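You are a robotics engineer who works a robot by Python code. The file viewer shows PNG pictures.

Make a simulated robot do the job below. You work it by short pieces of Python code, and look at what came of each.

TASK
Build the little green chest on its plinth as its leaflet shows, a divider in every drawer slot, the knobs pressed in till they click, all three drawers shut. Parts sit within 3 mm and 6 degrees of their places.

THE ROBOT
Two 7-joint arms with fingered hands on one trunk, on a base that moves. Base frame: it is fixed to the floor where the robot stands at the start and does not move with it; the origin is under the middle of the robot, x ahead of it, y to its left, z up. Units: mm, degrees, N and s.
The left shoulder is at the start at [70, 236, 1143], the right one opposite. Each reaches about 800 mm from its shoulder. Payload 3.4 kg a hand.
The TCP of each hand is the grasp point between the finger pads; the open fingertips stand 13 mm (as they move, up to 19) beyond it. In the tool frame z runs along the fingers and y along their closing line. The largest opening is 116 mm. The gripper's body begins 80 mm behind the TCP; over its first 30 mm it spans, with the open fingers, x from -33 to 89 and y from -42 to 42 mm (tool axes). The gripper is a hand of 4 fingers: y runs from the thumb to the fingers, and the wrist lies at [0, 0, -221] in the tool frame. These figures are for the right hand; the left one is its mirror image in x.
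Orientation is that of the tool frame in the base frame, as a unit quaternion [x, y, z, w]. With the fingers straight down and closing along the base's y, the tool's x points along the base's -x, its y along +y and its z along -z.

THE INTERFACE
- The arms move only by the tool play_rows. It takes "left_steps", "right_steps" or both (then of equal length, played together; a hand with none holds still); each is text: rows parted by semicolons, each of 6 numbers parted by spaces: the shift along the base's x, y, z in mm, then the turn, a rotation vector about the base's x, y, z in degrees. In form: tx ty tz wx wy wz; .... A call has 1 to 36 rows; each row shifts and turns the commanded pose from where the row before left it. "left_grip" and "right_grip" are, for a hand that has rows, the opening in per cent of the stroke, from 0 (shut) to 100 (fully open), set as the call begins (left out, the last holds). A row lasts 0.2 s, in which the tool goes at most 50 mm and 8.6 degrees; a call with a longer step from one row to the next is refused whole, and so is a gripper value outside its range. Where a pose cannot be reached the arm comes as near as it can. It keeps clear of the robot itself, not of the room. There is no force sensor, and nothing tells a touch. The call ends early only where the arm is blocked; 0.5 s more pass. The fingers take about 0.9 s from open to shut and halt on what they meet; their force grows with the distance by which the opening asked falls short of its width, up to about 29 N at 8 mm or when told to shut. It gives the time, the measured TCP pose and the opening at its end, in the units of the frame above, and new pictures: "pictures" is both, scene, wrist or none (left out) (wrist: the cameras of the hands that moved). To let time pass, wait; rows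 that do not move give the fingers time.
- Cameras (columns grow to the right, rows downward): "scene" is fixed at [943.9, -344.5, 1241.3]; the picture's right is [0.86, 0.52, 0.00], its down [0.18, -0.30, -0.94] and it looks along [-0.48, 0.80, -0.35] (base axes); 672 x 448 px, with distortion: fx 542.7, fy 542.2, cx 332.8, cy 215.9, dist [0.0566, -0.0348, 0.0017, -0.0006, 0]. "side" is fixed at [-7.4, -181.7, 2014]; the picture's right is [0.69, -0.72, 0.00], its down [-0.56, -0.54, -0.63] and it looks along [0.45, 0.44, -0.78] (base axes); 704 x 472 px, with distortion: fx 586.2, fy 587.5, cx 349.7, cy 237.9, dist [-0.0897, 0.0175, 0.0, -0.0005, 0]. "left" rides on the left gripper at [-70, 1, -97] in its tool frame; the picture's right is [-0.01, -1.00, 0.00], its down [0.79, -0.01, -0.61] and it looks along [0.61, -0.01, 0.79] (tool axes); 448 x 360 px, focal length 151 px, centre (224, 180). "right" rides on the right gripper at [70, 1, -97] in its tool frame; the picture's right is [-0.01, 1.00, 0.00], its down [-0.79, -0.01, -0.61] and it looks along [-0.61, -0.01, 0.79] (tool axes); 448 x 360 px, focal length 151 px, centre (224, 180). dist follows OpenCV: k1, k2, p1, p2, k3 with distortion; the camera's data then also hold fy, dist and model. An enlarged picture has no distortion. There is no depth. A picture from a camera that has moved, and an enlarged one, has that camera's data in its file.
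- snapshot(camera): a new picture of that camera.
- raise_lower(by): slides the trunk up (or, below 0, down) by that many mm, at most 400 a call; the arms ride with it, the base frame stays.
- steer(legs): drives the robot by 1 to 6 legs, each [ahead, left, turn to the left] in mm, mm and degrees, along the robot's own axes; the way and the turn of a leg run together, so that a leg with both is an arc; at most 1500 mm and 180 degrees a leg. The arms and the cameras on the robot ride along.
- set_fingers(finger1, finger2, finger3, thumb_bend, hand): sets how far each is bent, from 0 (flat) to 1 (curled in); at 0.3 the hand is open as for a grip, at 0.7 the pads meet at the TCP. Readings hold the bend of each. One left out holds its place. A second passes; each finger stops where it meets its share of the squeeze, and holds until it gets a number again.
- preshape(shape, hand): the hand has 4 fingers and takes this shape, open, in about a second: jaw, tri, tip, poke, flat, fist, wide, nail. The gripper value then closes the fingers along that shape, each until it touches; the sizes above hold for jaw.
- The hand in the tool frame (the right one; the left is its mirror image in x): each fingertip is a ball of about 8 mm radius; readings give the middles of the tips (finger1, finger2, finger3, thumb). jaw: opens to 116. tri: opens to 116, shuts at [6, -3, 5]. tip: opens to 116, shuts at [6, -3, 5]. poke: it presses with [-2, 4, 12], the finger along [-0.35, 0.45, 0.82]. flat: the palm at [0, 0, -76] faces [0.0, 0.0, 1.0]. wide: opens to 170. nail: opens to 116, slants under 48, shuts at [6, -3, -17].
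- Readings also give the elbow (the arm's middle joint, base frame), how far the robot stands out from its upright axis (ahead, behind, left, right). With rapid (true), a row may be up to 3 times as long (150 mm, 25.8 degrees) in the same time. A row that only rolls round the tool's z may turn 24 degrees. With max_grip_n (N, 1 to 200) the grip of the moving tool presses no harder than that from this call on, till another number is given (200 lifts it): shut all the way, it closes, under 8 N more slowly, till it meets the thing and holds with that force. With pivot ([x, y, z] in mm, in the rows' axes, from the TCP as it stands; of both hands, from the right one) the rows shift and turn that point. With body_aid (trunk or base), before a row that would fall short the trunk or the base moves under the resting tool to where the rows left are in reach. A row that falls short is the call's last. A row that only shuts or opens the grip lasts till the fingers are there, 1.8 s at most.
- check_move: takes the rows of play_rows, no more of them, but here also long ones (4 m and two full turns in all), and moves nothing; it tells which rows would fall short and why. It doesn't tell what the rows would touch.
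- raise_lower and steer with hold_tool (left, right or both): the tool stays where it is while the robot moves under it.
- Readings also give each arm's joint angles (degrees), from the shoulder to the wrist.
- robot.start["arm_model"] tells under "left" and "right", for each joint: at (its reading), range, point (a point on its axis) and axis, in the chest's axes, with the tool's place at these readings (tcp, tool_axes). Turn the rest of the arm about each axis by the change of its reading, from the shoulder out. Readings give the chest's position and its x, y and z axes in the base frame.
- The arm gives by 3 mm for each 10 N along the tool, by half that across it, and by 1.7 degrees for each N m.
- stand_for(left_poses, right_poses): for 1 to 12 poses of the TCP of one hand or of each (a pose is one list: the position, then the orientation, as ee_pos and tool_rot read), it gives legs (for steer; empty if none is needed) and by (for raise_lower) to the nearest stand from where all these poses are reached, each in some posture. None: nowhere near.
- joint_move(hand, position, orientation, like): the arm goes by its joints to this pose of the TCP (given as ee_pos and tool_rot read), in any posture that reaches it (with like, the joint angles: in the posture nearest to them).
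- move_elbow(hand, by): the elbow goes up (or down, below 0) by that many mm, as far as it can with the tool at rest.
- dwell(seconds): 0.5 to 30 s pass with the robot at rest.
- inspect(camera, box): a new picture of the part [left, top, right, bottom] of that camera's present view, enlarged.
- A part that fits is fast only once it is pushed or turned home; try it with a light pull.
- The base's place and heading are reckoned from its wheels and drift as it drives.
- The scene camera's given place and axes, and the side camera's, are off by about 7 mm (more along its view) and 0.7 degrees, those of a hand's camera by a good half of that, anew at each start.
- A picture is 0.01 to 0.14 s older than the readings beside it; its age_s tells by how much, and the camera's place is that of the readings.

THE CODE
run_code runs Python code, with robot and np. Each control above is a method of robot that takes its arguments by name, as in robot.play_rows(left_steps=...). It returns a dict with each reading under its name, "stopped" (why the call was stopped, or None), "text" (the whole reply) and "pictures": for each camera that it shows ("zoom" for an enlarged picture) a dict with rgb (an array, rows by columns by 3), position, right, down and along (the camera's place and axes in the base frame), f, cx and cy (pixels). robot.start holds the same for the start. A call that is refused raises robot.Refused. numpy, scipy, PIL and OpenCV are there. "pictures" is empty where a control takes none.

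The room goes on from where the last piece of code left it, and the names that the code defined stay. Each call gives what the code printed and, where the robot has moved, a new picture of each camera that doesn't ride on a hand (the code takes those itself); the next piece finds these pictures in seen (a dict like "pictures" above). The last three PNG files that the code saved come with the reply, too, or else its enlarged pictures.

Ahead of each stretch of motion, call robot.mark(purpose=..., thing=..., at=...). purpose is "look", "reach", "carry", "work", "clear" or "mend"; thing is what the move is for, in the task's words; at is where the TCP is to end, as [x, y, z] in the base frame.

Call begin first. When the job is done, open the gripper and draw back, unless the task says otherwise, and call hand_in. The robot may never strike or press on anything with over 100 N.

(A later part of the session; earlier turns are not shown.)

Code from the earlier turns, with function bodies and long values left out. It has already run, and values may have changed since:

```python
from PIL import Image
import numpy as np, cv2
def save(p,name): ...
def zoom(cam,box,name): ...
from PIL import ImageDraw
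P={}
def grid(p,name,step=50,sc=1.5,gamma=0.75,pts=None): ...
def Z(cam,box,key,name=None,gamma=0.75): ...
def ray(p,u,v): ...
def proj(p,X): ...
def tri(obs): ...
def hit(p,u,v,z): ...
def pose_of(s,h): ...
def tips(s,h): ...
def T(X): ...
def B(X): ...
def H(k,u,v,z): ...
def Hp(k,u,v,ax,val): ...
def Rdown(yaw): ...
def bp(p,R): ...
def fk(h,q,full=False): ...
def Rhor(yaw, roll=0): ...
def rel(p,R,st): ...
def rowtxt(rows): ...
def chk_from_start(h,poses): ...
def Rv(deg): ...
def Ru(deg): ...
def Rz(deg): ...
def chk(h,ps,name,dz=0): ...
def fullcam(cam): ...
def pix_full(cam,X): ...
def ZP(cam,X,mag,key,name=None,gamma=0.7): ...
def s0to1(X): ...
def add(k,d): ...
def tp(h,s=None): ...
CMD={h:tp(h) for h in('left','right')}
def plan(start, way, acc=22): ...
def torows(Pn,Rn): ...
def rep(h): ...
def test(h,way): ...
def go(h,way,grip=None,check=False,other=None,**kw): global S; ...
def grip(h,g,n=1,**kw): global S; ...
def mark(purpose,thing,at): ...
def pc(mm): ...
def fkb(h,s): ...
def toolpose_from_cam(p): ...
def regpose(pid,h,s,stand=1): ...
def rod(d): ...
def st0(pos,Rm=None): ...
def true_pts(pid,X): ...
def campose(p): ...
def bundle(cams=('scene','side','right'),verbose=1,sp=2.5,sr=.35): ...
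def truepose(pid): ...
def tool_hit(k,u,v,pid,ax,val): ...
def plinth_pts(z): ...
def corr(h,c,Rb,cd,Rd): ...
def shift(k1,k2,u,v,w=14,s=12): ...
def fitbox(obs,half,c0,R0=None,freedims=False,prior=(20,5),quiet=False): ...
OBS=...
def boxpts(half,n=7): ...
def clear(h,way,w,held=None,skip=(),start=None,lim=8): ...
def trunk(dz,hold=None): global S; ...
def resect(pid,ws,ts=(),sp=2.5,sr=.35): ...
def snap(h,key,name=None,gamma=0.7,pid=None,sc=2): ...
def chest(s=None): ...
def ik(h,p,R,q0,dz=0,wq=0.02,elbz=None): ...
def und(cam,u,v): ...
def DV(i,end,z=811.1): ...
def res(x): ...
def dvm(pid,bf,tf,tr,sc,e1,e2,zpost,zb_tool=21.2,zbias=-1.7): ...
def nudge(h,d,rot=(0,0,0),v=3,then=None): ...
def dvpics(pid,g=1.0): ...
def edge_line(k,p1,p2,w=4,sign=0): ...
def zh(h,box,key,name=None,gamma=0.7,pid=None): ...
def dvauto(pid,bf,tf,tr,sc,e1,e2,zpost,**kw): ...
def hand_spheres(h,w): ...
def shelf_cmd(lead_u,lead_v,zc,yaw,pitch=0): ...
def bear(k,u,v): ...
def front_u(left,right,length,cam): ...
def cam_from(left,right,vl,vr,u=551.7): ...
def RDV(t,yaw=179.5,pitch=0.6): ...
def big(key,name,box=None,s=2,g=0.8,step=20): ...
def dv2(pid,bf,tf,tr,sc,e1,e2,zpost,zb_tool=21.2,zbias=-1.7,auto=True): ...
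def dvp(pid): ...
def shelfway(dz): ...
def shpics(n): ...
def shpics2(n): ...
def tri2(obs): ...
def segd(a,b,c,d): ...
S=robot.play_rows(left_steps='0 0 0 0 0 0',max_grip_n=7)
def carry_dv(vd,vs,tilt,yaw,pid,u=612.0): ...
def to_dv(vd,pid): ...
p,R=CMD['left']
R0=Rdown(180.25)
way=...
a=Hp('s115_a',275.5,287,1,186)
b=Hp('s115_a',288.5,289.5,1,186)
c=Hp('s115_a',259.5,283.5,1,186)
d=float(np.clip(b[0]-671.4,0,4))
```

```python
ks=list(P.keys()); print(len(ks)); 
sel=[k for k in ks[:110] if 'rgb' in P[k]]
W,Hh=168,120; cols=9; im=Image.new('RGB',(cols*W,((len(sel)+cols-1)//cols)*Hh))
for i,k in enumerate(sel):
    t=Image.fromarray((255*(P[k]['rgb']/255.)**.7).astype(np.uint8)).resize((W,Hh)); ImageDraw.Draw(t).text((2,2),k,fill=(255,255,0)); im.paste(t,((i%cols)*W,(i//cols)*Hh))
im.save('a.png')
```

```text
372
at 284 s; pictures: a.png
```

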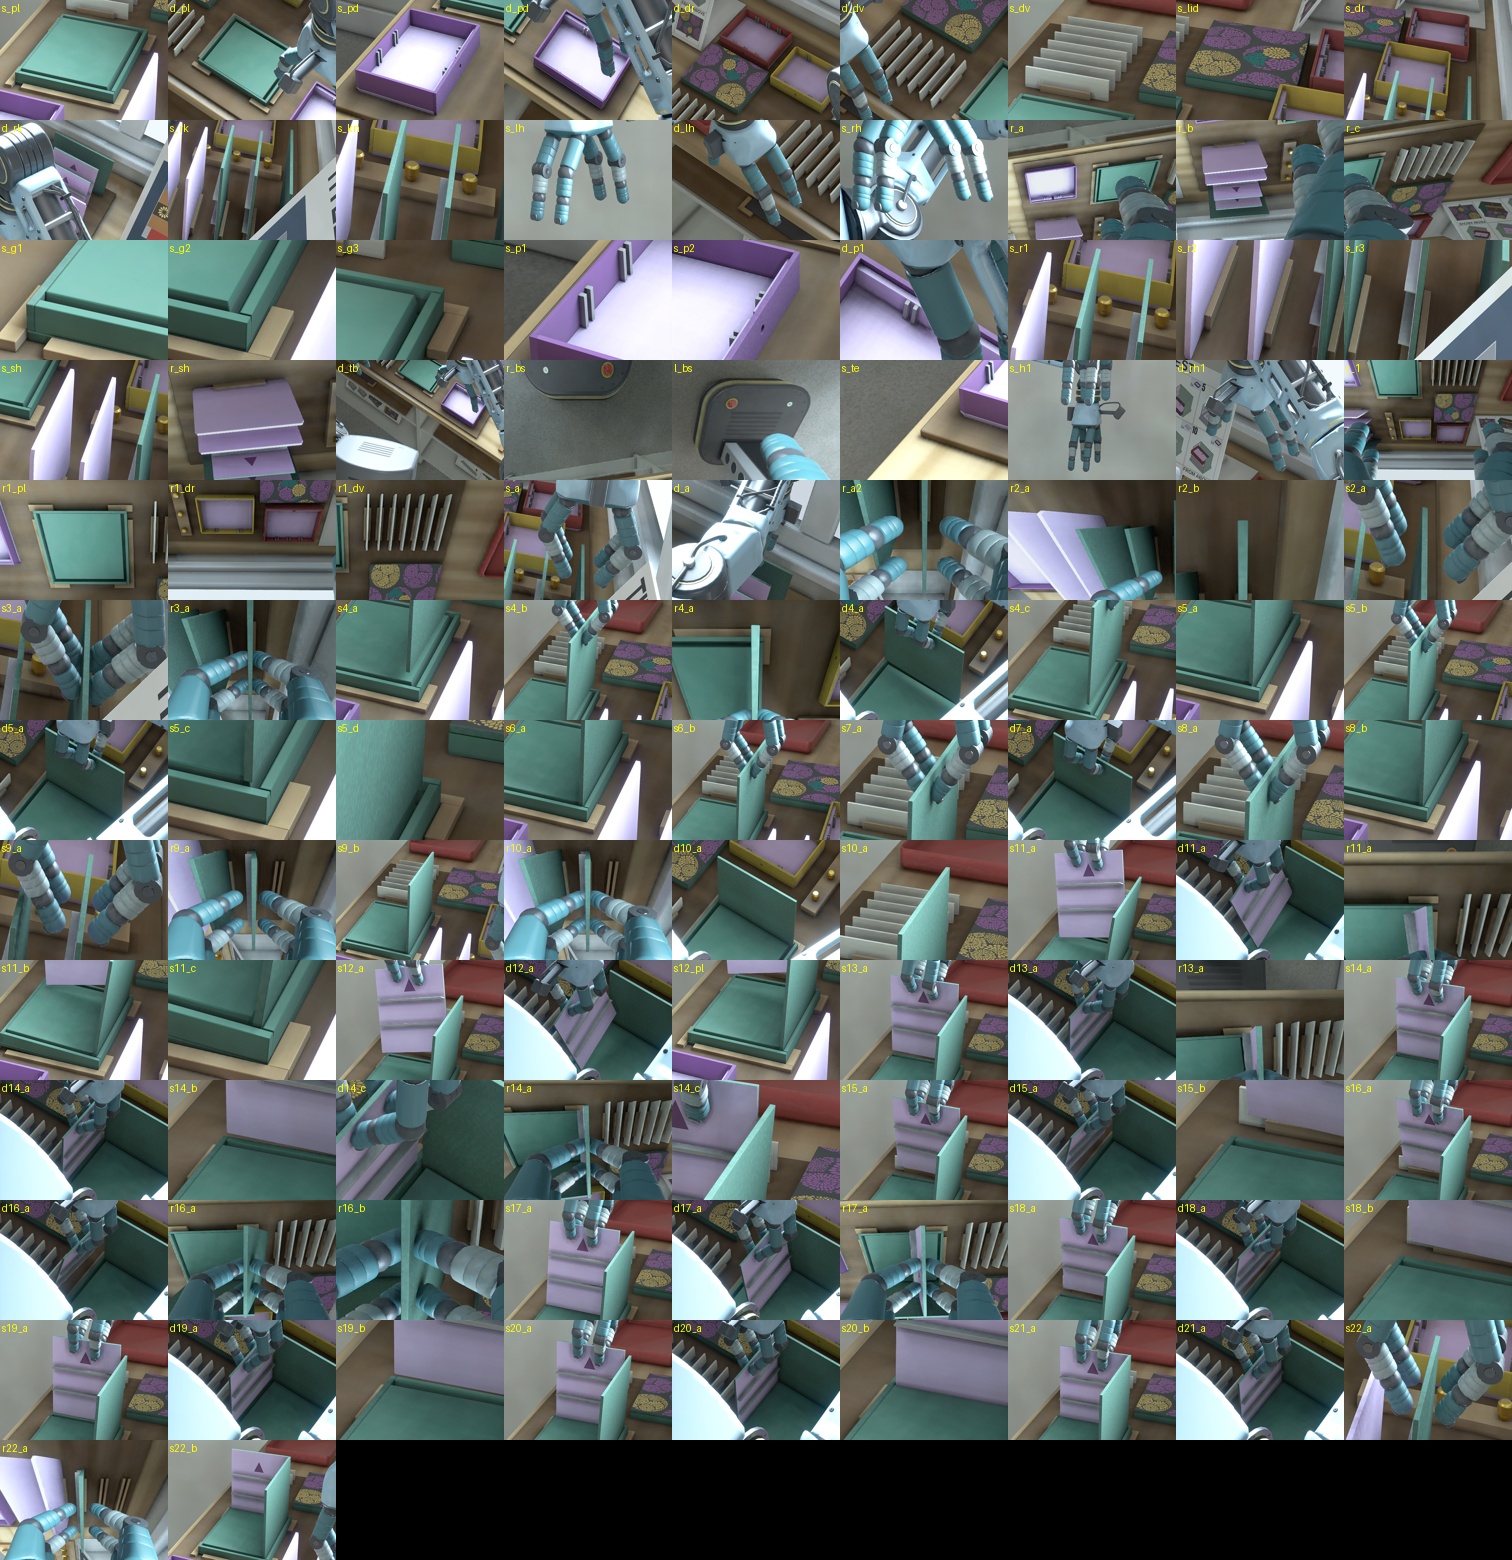

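```python
big('s_g1','a.png',None,2,0.7,400); big('s_g2','b.png',None,2,0.7,400); big('r1_pl','c.png',None,3,0.7,40)
```

```text
at 284 s; pictures: a.png, b.png, c.png
```

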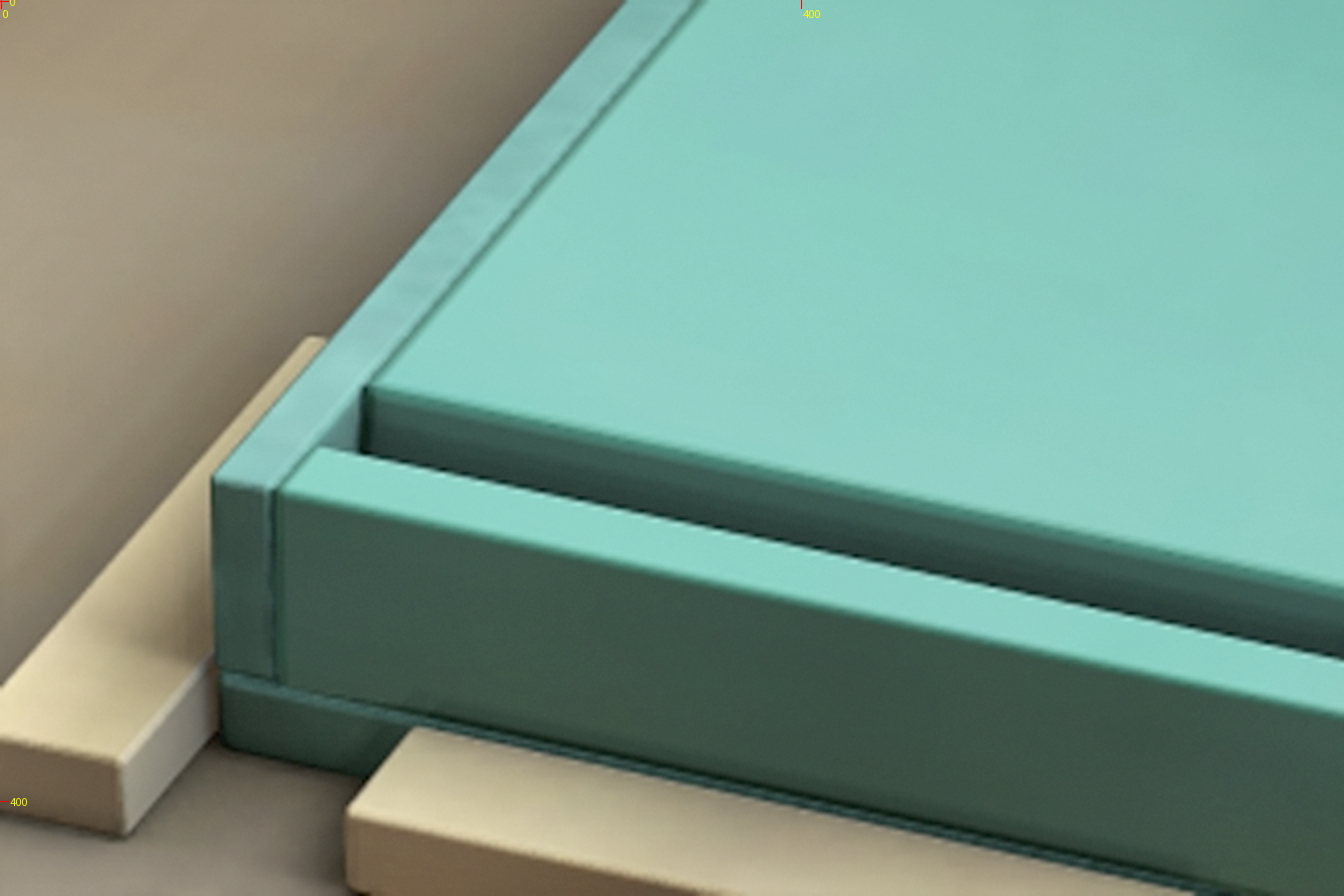

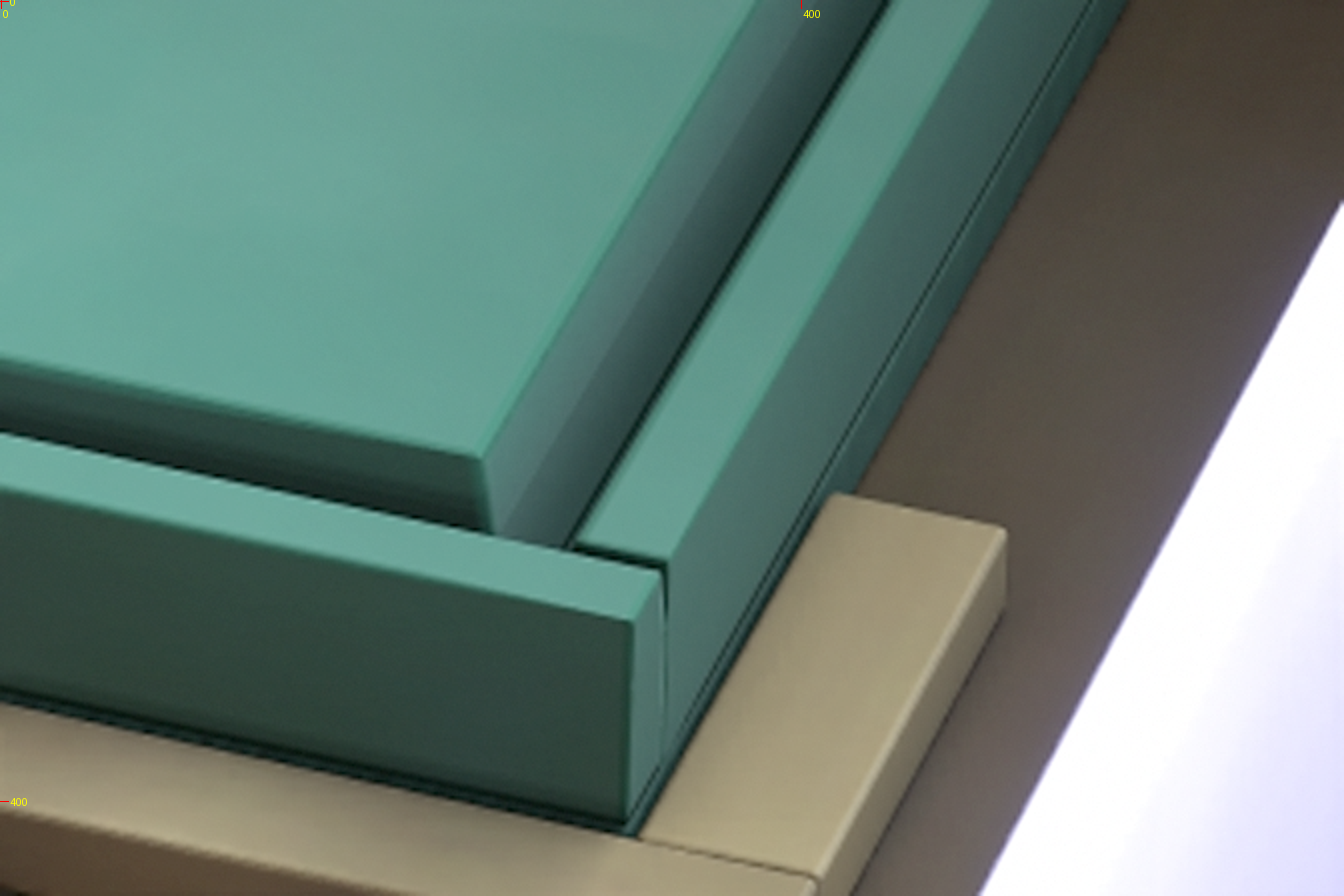

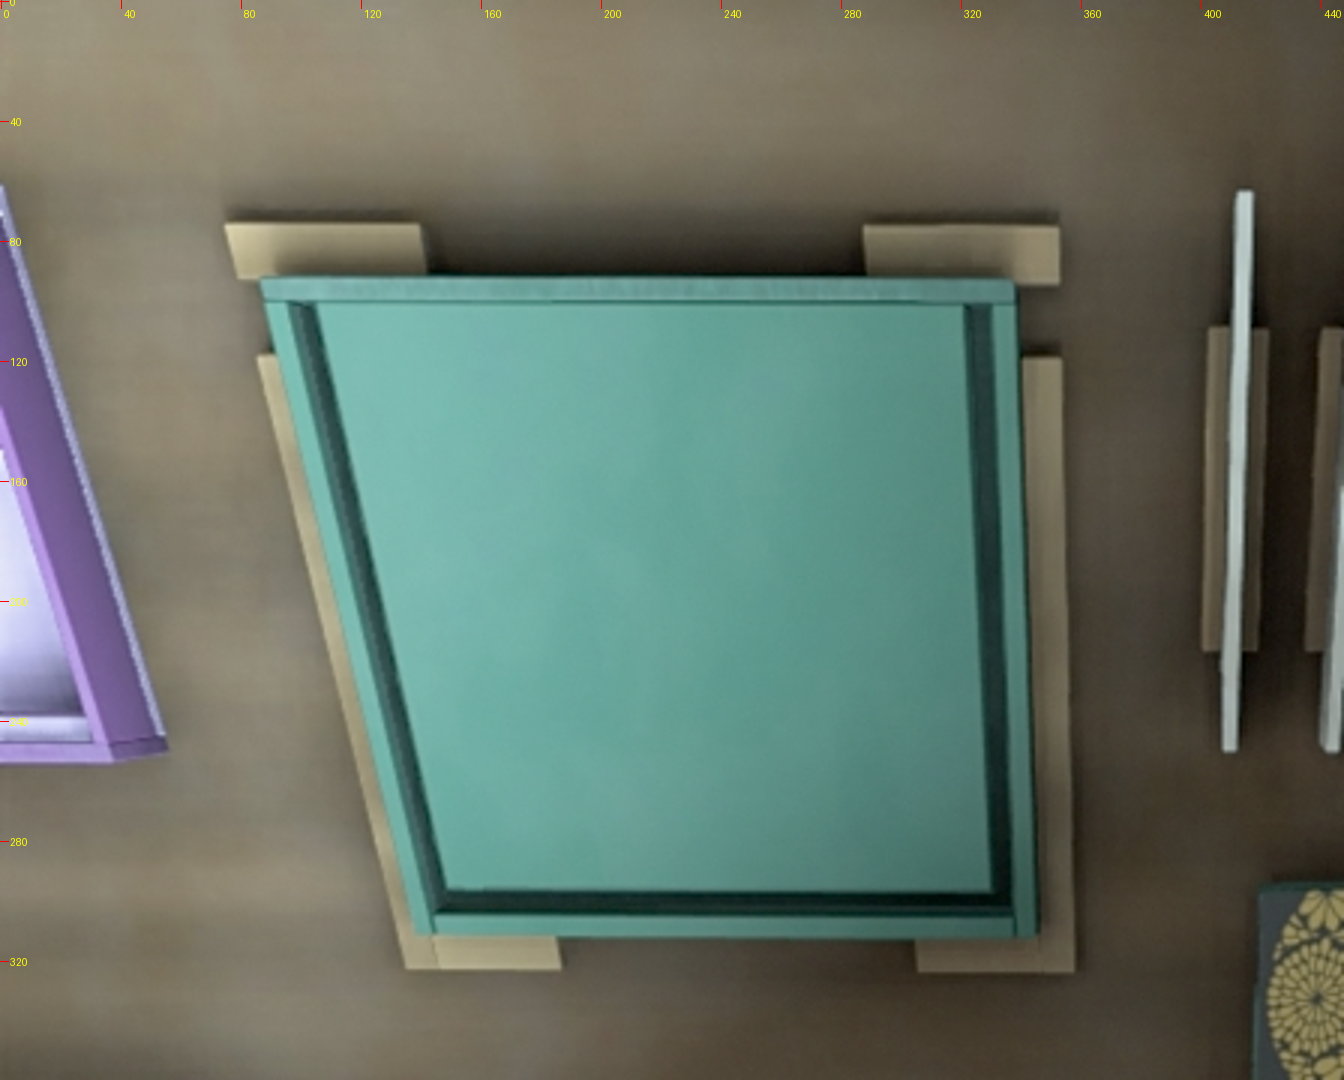

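```python
def patches(items,name,r=22,s=8,g=0.7):
    """items: (key, table point); crops round the projected points with a mark"""
    n=len(items); cols=4; rows=(n+cols-1)//cols; w=2*r*s; im=Image.new('RGB',(cols*(w+6),rows*(w+6)))
    for i,(k,X) in enumerate(items):
        c=proj(k,B(np.array(X,float))) if len(X)==3 else np.array(X,float); x0,y0=int(round(c[0]))-r,int(round(c[1]))-r
        t=Image.fromarray((255*(P[k]['rgb']/255.)**g).astype(np.uint8)).crop((x0,y0,x0+2*r,y0+2*r)).resize((w,w),Image.BICUBIC); d=ImageDraw.Draw(t)
        for x in range((x0//5+1)*5,x0+2*r,5):
            Xp=(x-x0+.5)*s; d.line([Xp,0,Xp,6],fill=(255,0,0)); 
            if x%10==0: d.text((Xp-8,7),str(x),fill=(255,255,0))
        for y in range((y0//5+1)*5,y0+2*r,5):
            Yp=(y-y0+.5)*s; d.line([0,Yp,6,Yp],fill=(255,0,0))
            if y%10==0: d.text((8,Yp-5),str(y),fill=(255,255,0))
        cx,cy=(c[0]-x0+.5)*s,(c[1]-y0+.5)*s; d.ellipse([cx-2,cy-2,cx+2,cy+2],fill=(255,0,0)); d.text((w-150,w-14),'%s %.1f %.1f'%(k,c[0],c[1]),fill=(255,255,255))
        im.paste(t,((i%cols)*(w+6),(i//cols)*(w+6)))
    im.save(name)
ZP('scene',B(np.array([600,255,915.])),6,'scW',None); ZP('side',B(np.array([610,262,915.])),6,'sdW',None)
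Wc=[(551.9,185.8,924.5),(671.6,186.2,924.5),(551.3,341.4,924.5),(671,341.9,924.5)]
patches([('scW',X) for X in Wc]+[('sdW',X) for X in Wc],'a.png')
Lc=[(665.5,408.4,803.3),(795.6,410.3,803.3),(663,576.7,803.3),(793,578.6,803.3)]
patches([('scLid',X) for X in Lc]+[('sdLid',X) for X in Lc],'b.png',g=0.5)
```

```text
at 284 s; pictures: a.png, b.png
```

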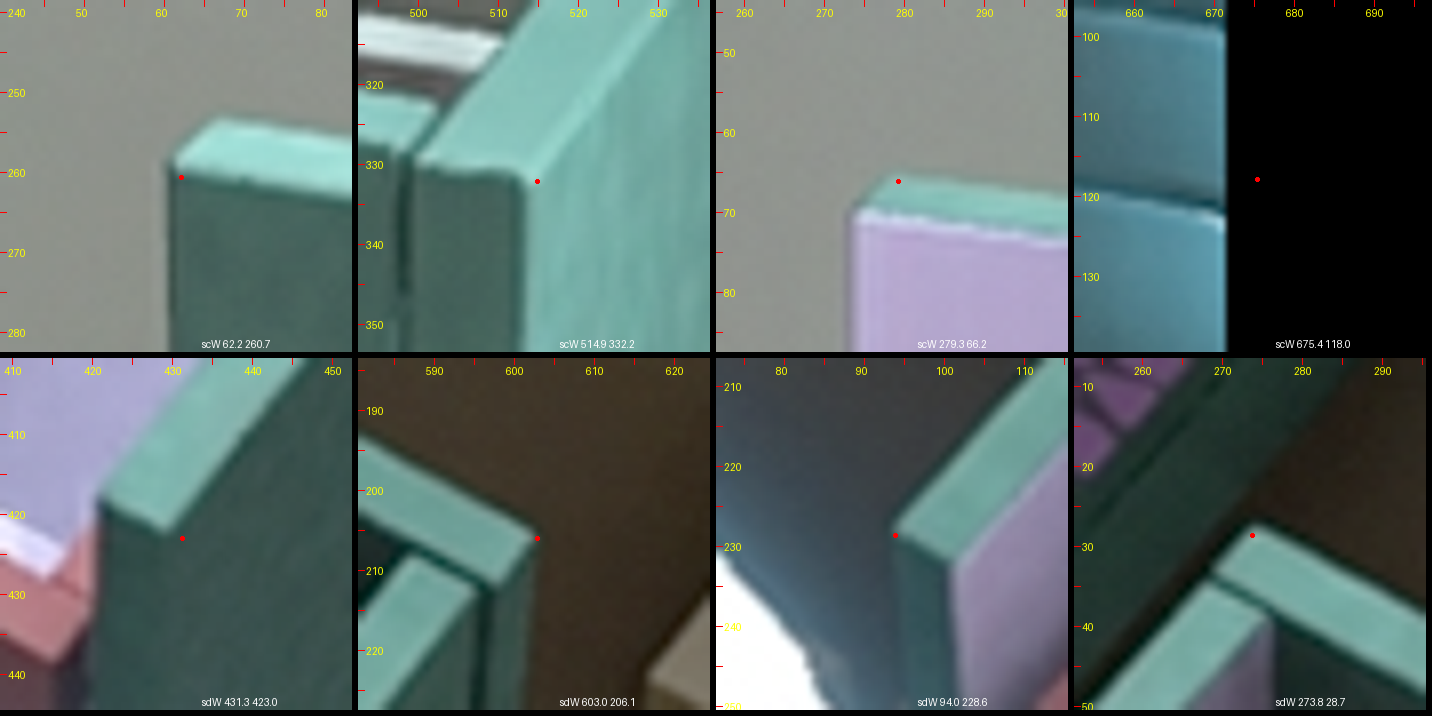

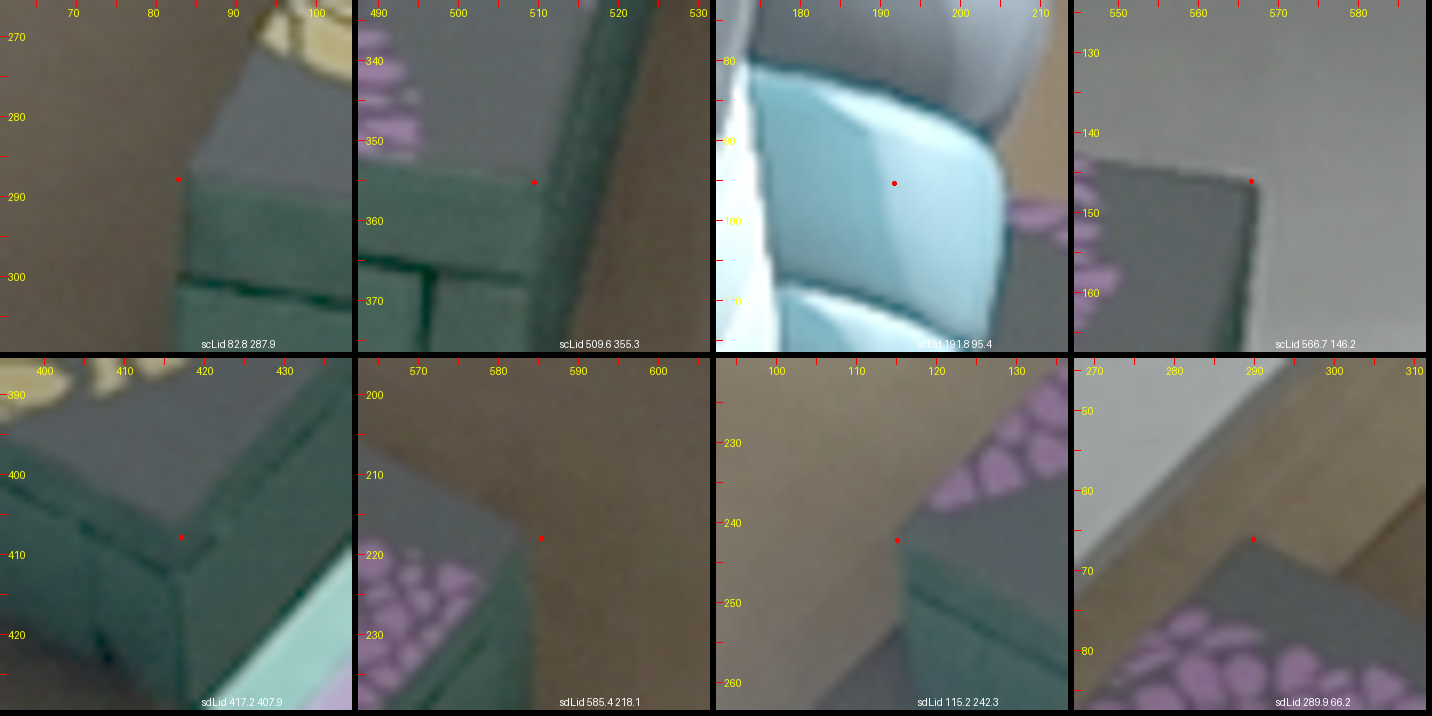

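```python
for n,a,b in (('FR out',(60.8,259.7),(429.5,422.3)),('FR in',(66.5,253),(420.5,417.5)),('back RR',(513.5,331.5),(602.8,205.6)),('back FR',(499.5,329.7),(597.3,212)),('side RR',(497,328),(595.3,212.6)),('FL out',(278.3,65.2),(93.8,228.2)),('FL in',(273.3,70),(101,232.3))):
    print(n,*tri2([('scW',*a),('sdW',*b)]))
print('back RL',H('sdW',274.2,27.2,924.7),'side RL',H('sdW',268.3,34.3,924.7))
for n,a,b in (('near right',(84,287.2),(416.8,406.7)),('far right',(510.6,355),(584,217.7)),('far left',(567.8,146.2),(289.5,65.8))):
    print(n,*tri2([('scLid',*a),('sdLid',*b)]))
print('near left',H('sdLid',115,242.2,803.4))
print('lid seam/bottom',Hp('scLid',83,300,1,409),Hp('scLid',81,334.5,1,409),Hp('scLid',496.5,366,1,410.8))
ZP('scene',B(np.array([612,200,800.])),5,'scP',None); ZP('side',B(np.array([640,200,800.])),6,'sdP',None)
patches([('scP',X) for X in ((547.7,178.6,803.65),(677.8,179.2,803.65),(547.7,178.6,790),(677,347.6,803.65))]+[('sdP',X) for X in ((677.8,179.2,803.65),)],'a.png')
```

```text
FR out [551.5  186.3  924.66] [[0.7, -0.5], [0.1, 0.6]]
FR in [551.28 190.16 924.89] [[0.5, -0.4], [0.0, 0.4]]
back RR [671.39 186.16 924.79] [[0.6, -0.4], [0.0, 0.4]]
back FR [667.79 186.39 924.54] [[0.5, -0.4], [0.0, 0.4]]
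side RR [667.02 186.82 924.68] [[0.5, -0.4], [0.0, 0.4]]
FL out [551.12 341.31 924.88] [[0.3, -0.2], [0.0, 0.3]]
FL in [551.06 337.81 924.68] [[0.8, -0.7], [0.0, 0.8]]
back RL [671.58 342.14 924.7 ] side RL [667.25 341.96 924.7 ]
near right [665.81 408.83 803.44] [[0.1, -0.1], [-0.0, 0.1]]
far right [795.75 411.17 802.97] [[-0.2, 0.2], [0.0, -0.2]]
far left [793.28 579.07 803.12] [[-0.1, 0.1], [0.0, -0.1]]
near left [662.94 576.73 803.4 ]
lid seam/bottom [665.63 409.   798.85] [665.56 409.   786.77] [792.11 410.8  798.83]
at 284 s; pictures: a.png
```

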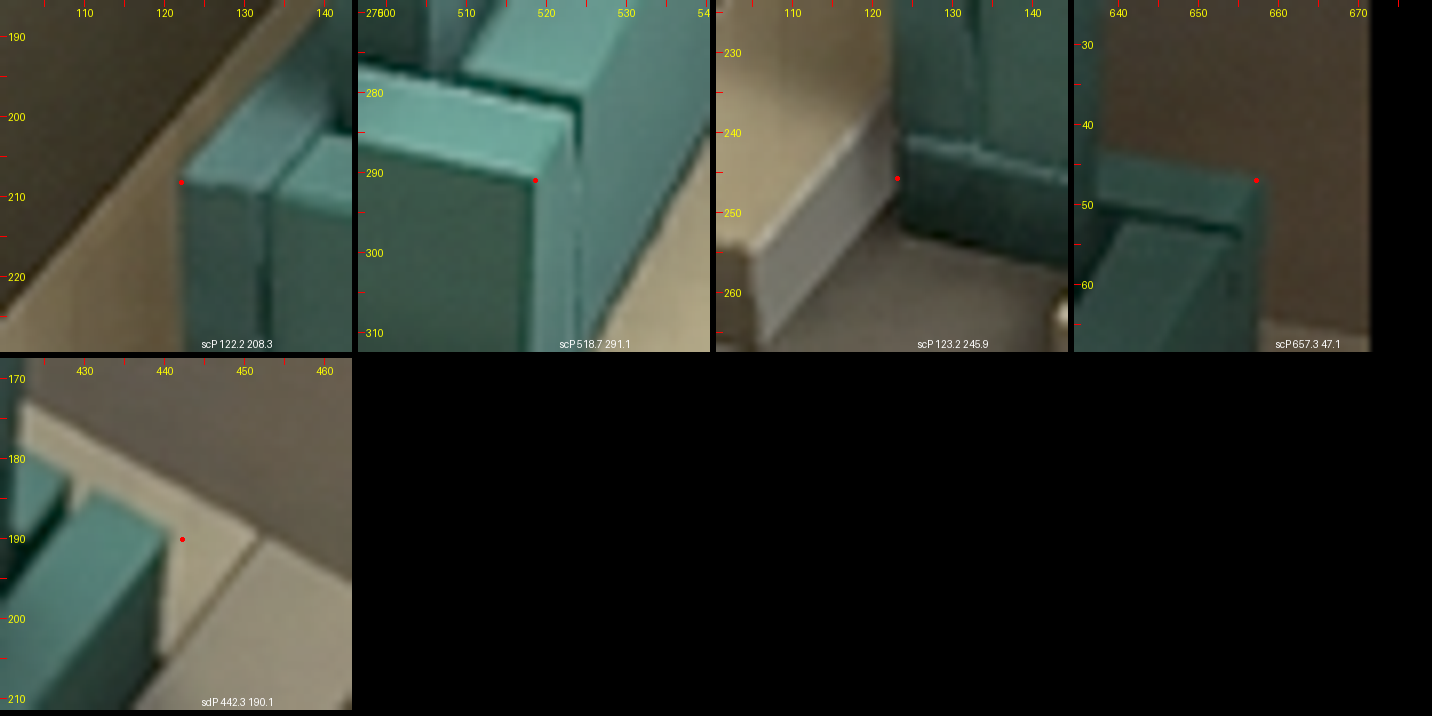

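```python
OBS['back']=([667,186,792],[671.6,342.2,924.7]); OBS['yellowIn']=([549.5,191,841.6],[667,335.5,910]); OBS['lid']=([663,408.8,786],[795.8,579,803.3])
p,R=CMD['left']; RLp=Rdown(271.1)
mark('reach','lid',(730.5,494,800))
way=[(p+[14,6,4],R,18,6),((728,380,925),Rdown(205),48,45),((731,488,872),Rdown(262),48,25),((731,494.3,826),RLp,28)]
clear('left',way,142,lim=25)
go('left',way,grip=83.5,check=True,max_grip_n=200)
regpose('L117','left',S); print(S['left_fingertips'])
ZP('scene',B(np.array([729,493,810.])),6,'s117',None); big('s117','b.png',None,2,0.6,40)
zh('left',[60,10,390,300],'l117_a',None,pid='L117'); big('l117_a','a.png',None,2,0.7,20)
```

```text
14 rows; close: ['hand-back 0.8 @0%', 'hand-sideL 5.2 @0%', 'hand-lid 12.3 @100%', 'hand-sideR 5.6 @0%', 'hand-yellowIn 8.4 @0%']
left t 287.0 tcp [729.11 495.79 824.8 ] err [-1.89  1.49 -1.2 ] rot err [ 0.17  0.15 -0.01] w 143.0 q [89.3, 41.8, -113.4, 97.7, 86.0, -66.6, 57.5] elb [ 549.  708. 1171.] chest z 1185.6 
[[-18.9, 79.4, -3.3], [19.7, 78.5, -2.6], [18.5, -77.6, -3.0], [-19.5, -79.7, -4.3]]
at 287 s; pictures: scene, side, b.png, a.png
```

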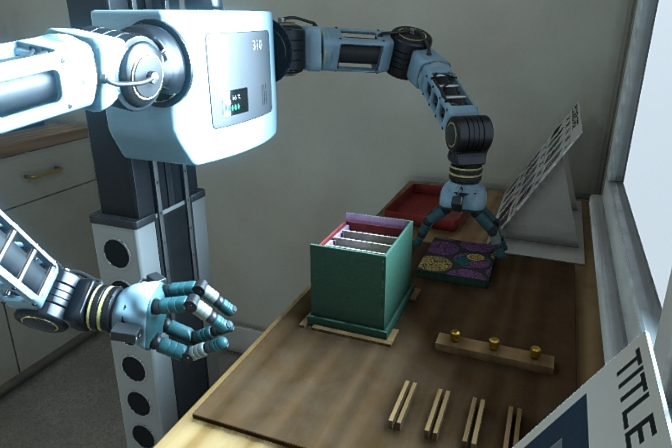

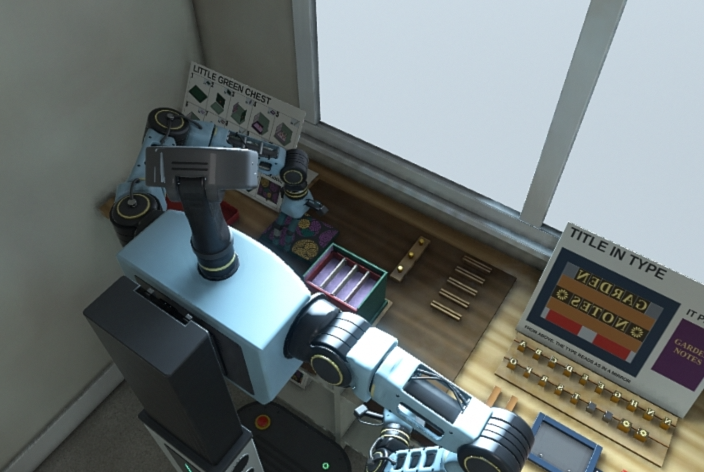

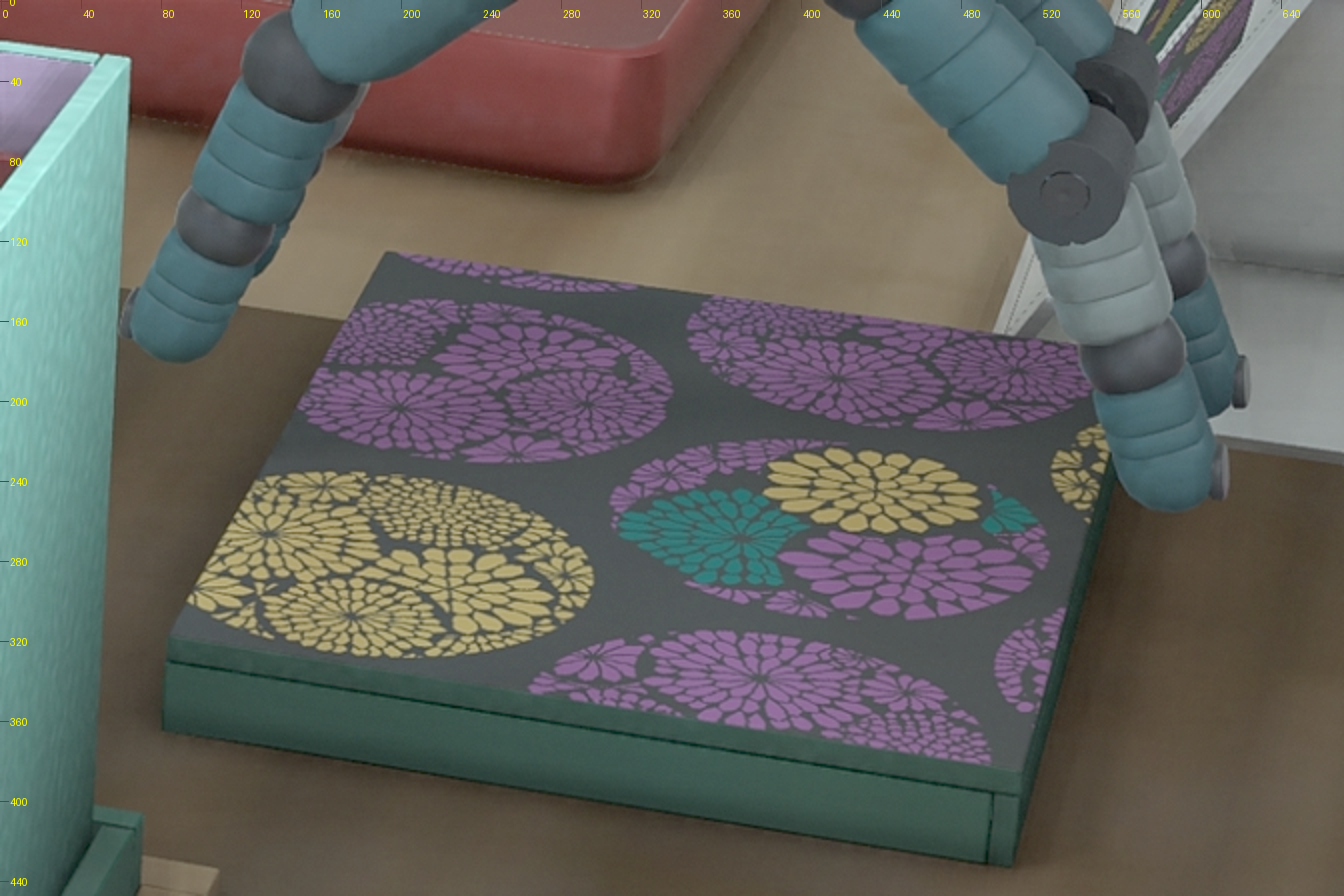

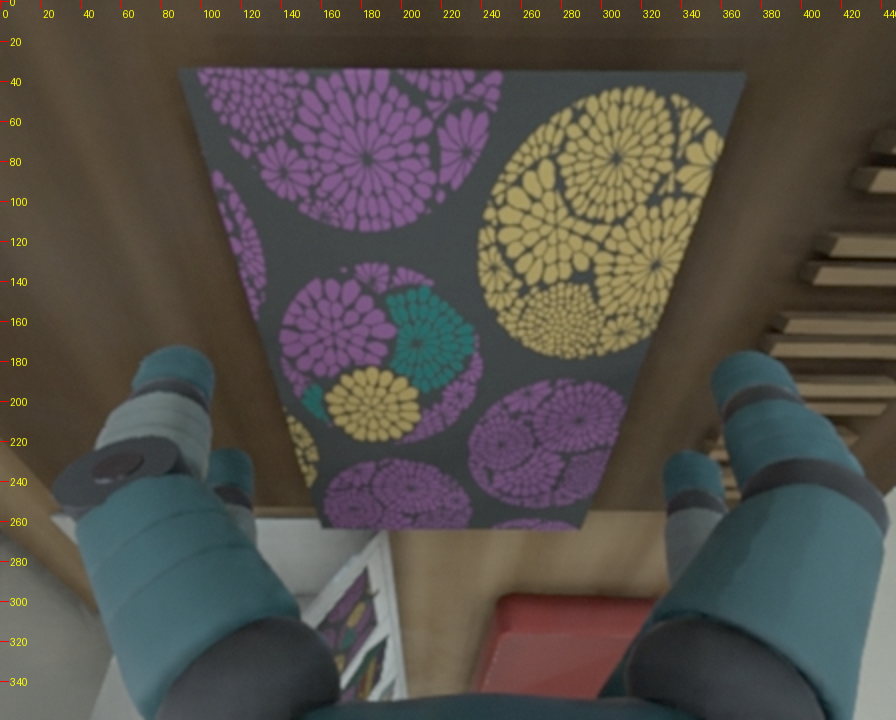

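```python
LC=[(795.75,411.17,803.2),(665.81,408.83,803.3),(662.94,576.73,803.3),(793.28,579.07,803.2)]
ws=[('l117_a',u,v,B(np.array(X))) for (u,v),X in zip(((88.5,33),(372.5,35.5),(290,264.3),(161,264)),LC)]
resect('L117',ws)
p,R=truepose('L117'); print(p,np.degrees((R*Rdown(270).inv()).as_rotvec()))
for uv in ((89,157),(582,231)): print(Hp('s117',*uv,1,p[1]-19))
```

```text
L117 [-0.04 -0.37 -0.46  0.12  0.01 -0.06] [[0.2, 0.0], [-0.1, -0.1], [0.5, -0.1], [-1.2, -0.0]]
[729.06 495.42 824.34] [0.29 0.16 1.03]
[649.34 476.42 828.47]
[807.03 476.42 827.86]
at 287 s; pictures: none, as the robot has not moved
```

```python
go('left',[((731.7,493,800.2),RLp,12)],check=True)
grip('left',0,n=2,max_grip_n=14)
regpose('L118','left',S)
ZP('scene',B(np.array([729,493,810.])),6,'s118',None); big('s118','b.png',None,2,0.6,40)
zh('left',[60,10,390,300],'l118_a',None,pid='L118'); big('l118_a','a.png',None,2,0.7,20)
OBS.pop('lid',None)
p0=CMD['left'][0]; LH=(65,84,8.3); heldL=(np.array([729.45,493.95,795.0]),Rz(0.95),LH)
RLq=Rdown(90.35)
wayLid=[(p0+[0,0,18],RLp,12,6),(p0+[0,0,100],Rdown(245),45,35),((712,470,975),Rdown(195),48,35),((655,350,978),Rdown(135),48,40),((615,268,972),Rdown(95),40,14),((614,265,950),RLq,16)]
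clear('left',wayLid,128,held=heldL,lim=25); test('left',wayLid)
```

```text
left t 288.1 tcp [728.95 491.76 800.  ] err [-2.75 -1.24 -0.2 ] rot err [ 0.1   0.24 -0.01] w 143.0 q [86.1, 40.1, -113.9, 94.8, 84.3, -64.1, 57.4] elb [ 553.  702. 1154.] chest z 1185.6 
left t 289.2 tcp [730.23 492.16 801.6 ] err [-1.47 -0.84  1.4 ] rot err [ 0.09  0.08 -0.01] w 131.7 q [86.1, 40.1, -113.8, 94.7, 84.3, -64.1, 57.3] elb [ 553.  702. 1154.] chest z 1185.7 
tips [[-19.0, 72.5, 1.1], [18.9, 71.3, 0.8], [18.3, -72.4, 1.1], [-19.0, -72.5, 0.7]] bend [0.24, 0.24, 0.24, 0.32]
27 rows; close: ['hand-mat 0.4 @0%', 'hand-table 6.9 @0%', 'hand-back 16.5 @100%', 'held-mat 0.2 @0%', 'held-table 6.7 @0%', 'held-back 13.1 @100%', 'held-sideL 11.9 @100%', 'held-leaflet 16.0 @0%', 'held-sideR 11.9 @100%']
27 rows
every row is in reach
at 289 s; pictures: scene, side, b.png, a.png
```

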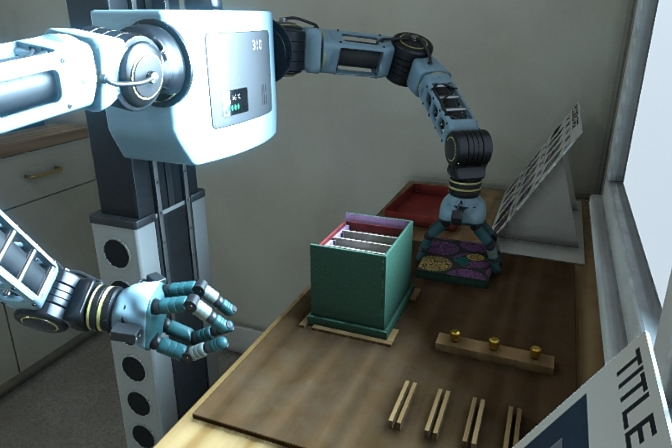

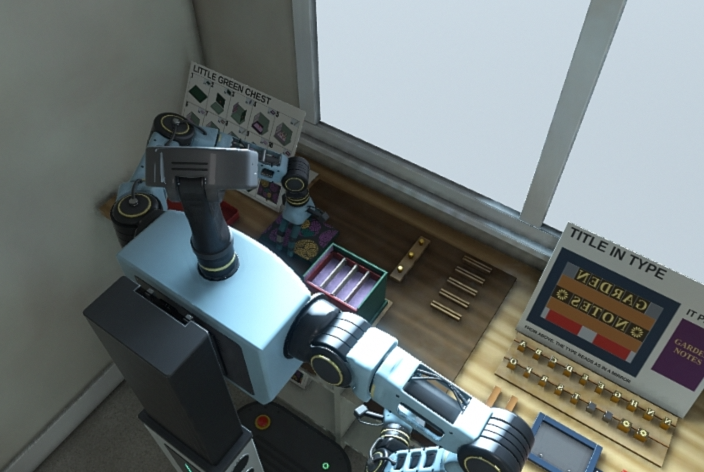

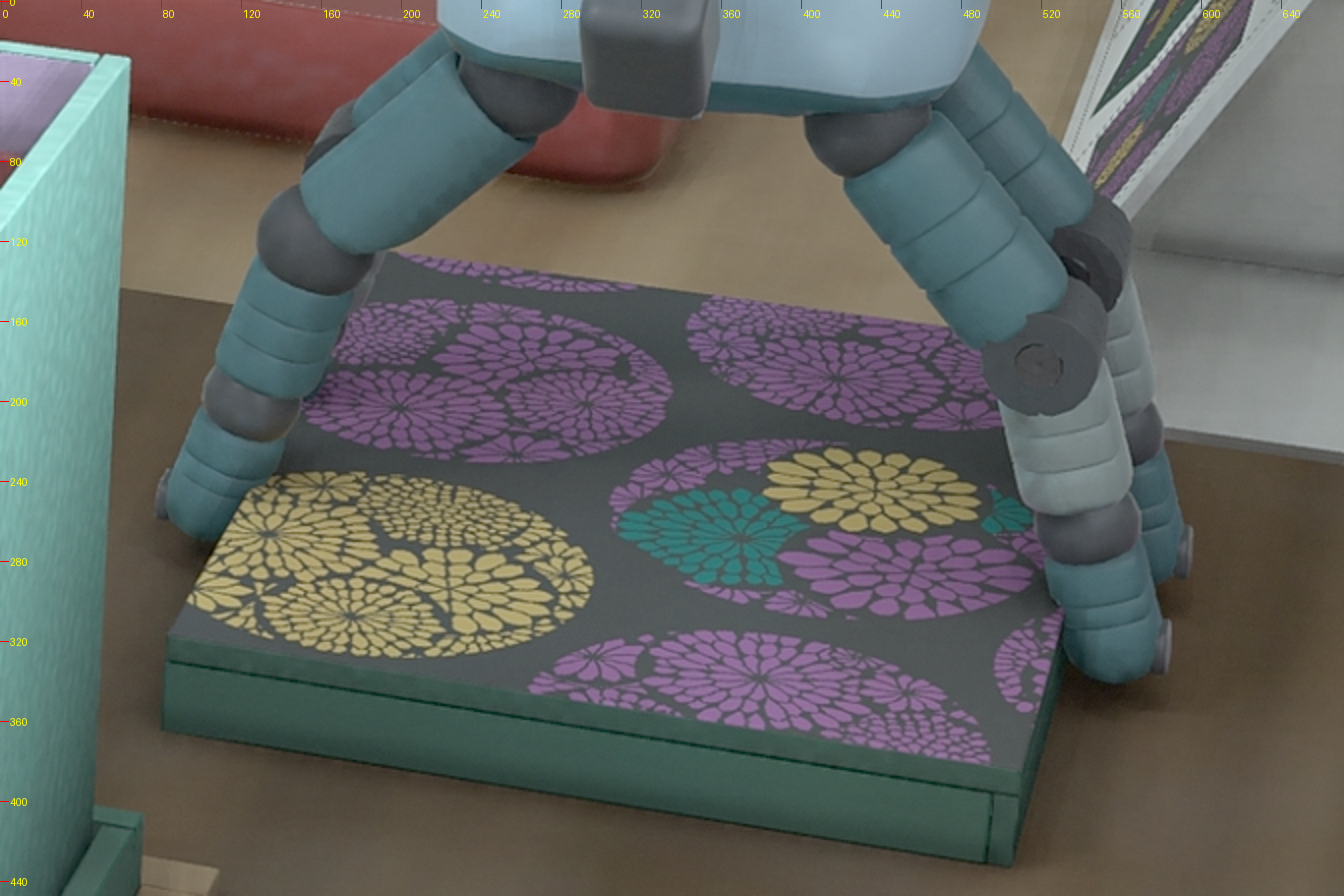

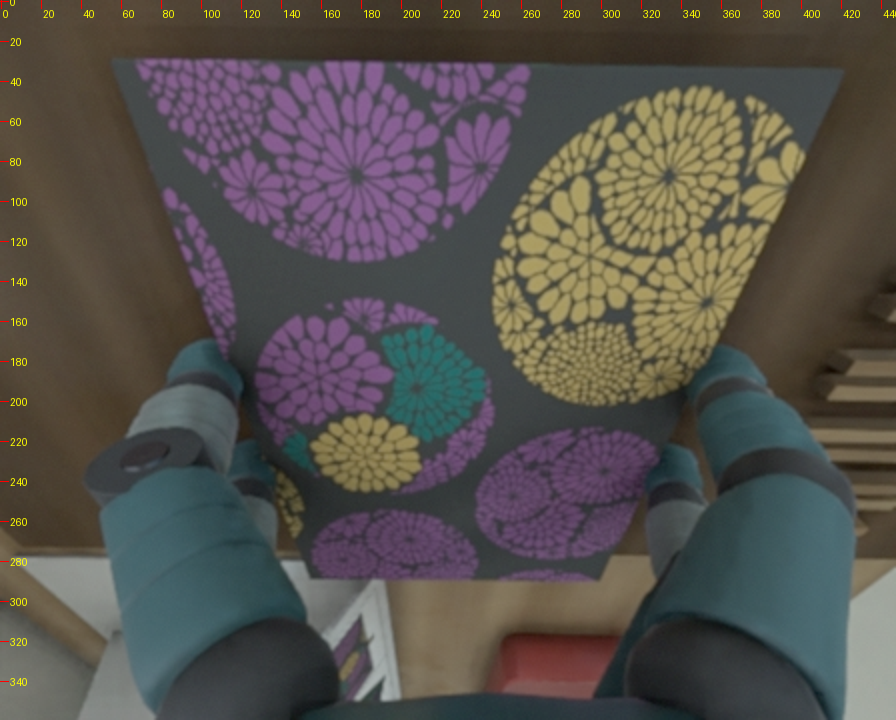

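```python
mark('carry','lid',(614,265,927))
go('left',wayLid[:1])
regpose('L119','left',S); print(S['left_fingertips'])
ZP('scene',B(np.array([729,493,810.])),6,'s119',None); big('s119','b.png',None,2,0.6,40)
zh('left',[60,10,390,300],'l119_a',None,pid='L119'); big('l119_a','a.png',None,2,0.7,20)
for uv in ((178,86),(334,88),(187,226),(262,265)): print(shift('l118_a','l119_a',*uv))
```

```text
left t 290.2 tcp [728.4  490.84 818.5 ] err [-3.3  -2.16  0.3 ] rot err [ 0.17  0.15 -0.01] w 131.2 q [87.9, 40.8, -113.6, 96.4, 85.3, -65.4, 57.6] elb [ 552.  705. 1172.] chest z 1189.4 
[[-18.9, 71.1, 2.2], [18.5, 70.8, 1.5], [18.3, -72.4, 1.1], [-19.0, -72.5, 0.7]]
(array([ 0.95, -0.29]), np.float32(0.9246257))
(array([-0.43, -0.29]), np.float32(0.8385753))
(array([ 0.64, -1.23]), np.float32(0.8960329))
(array([ 0.11, -1.21]), np.float32(0.93830377))
at 290 s; pictures: scene, side, b.png, a.png
```

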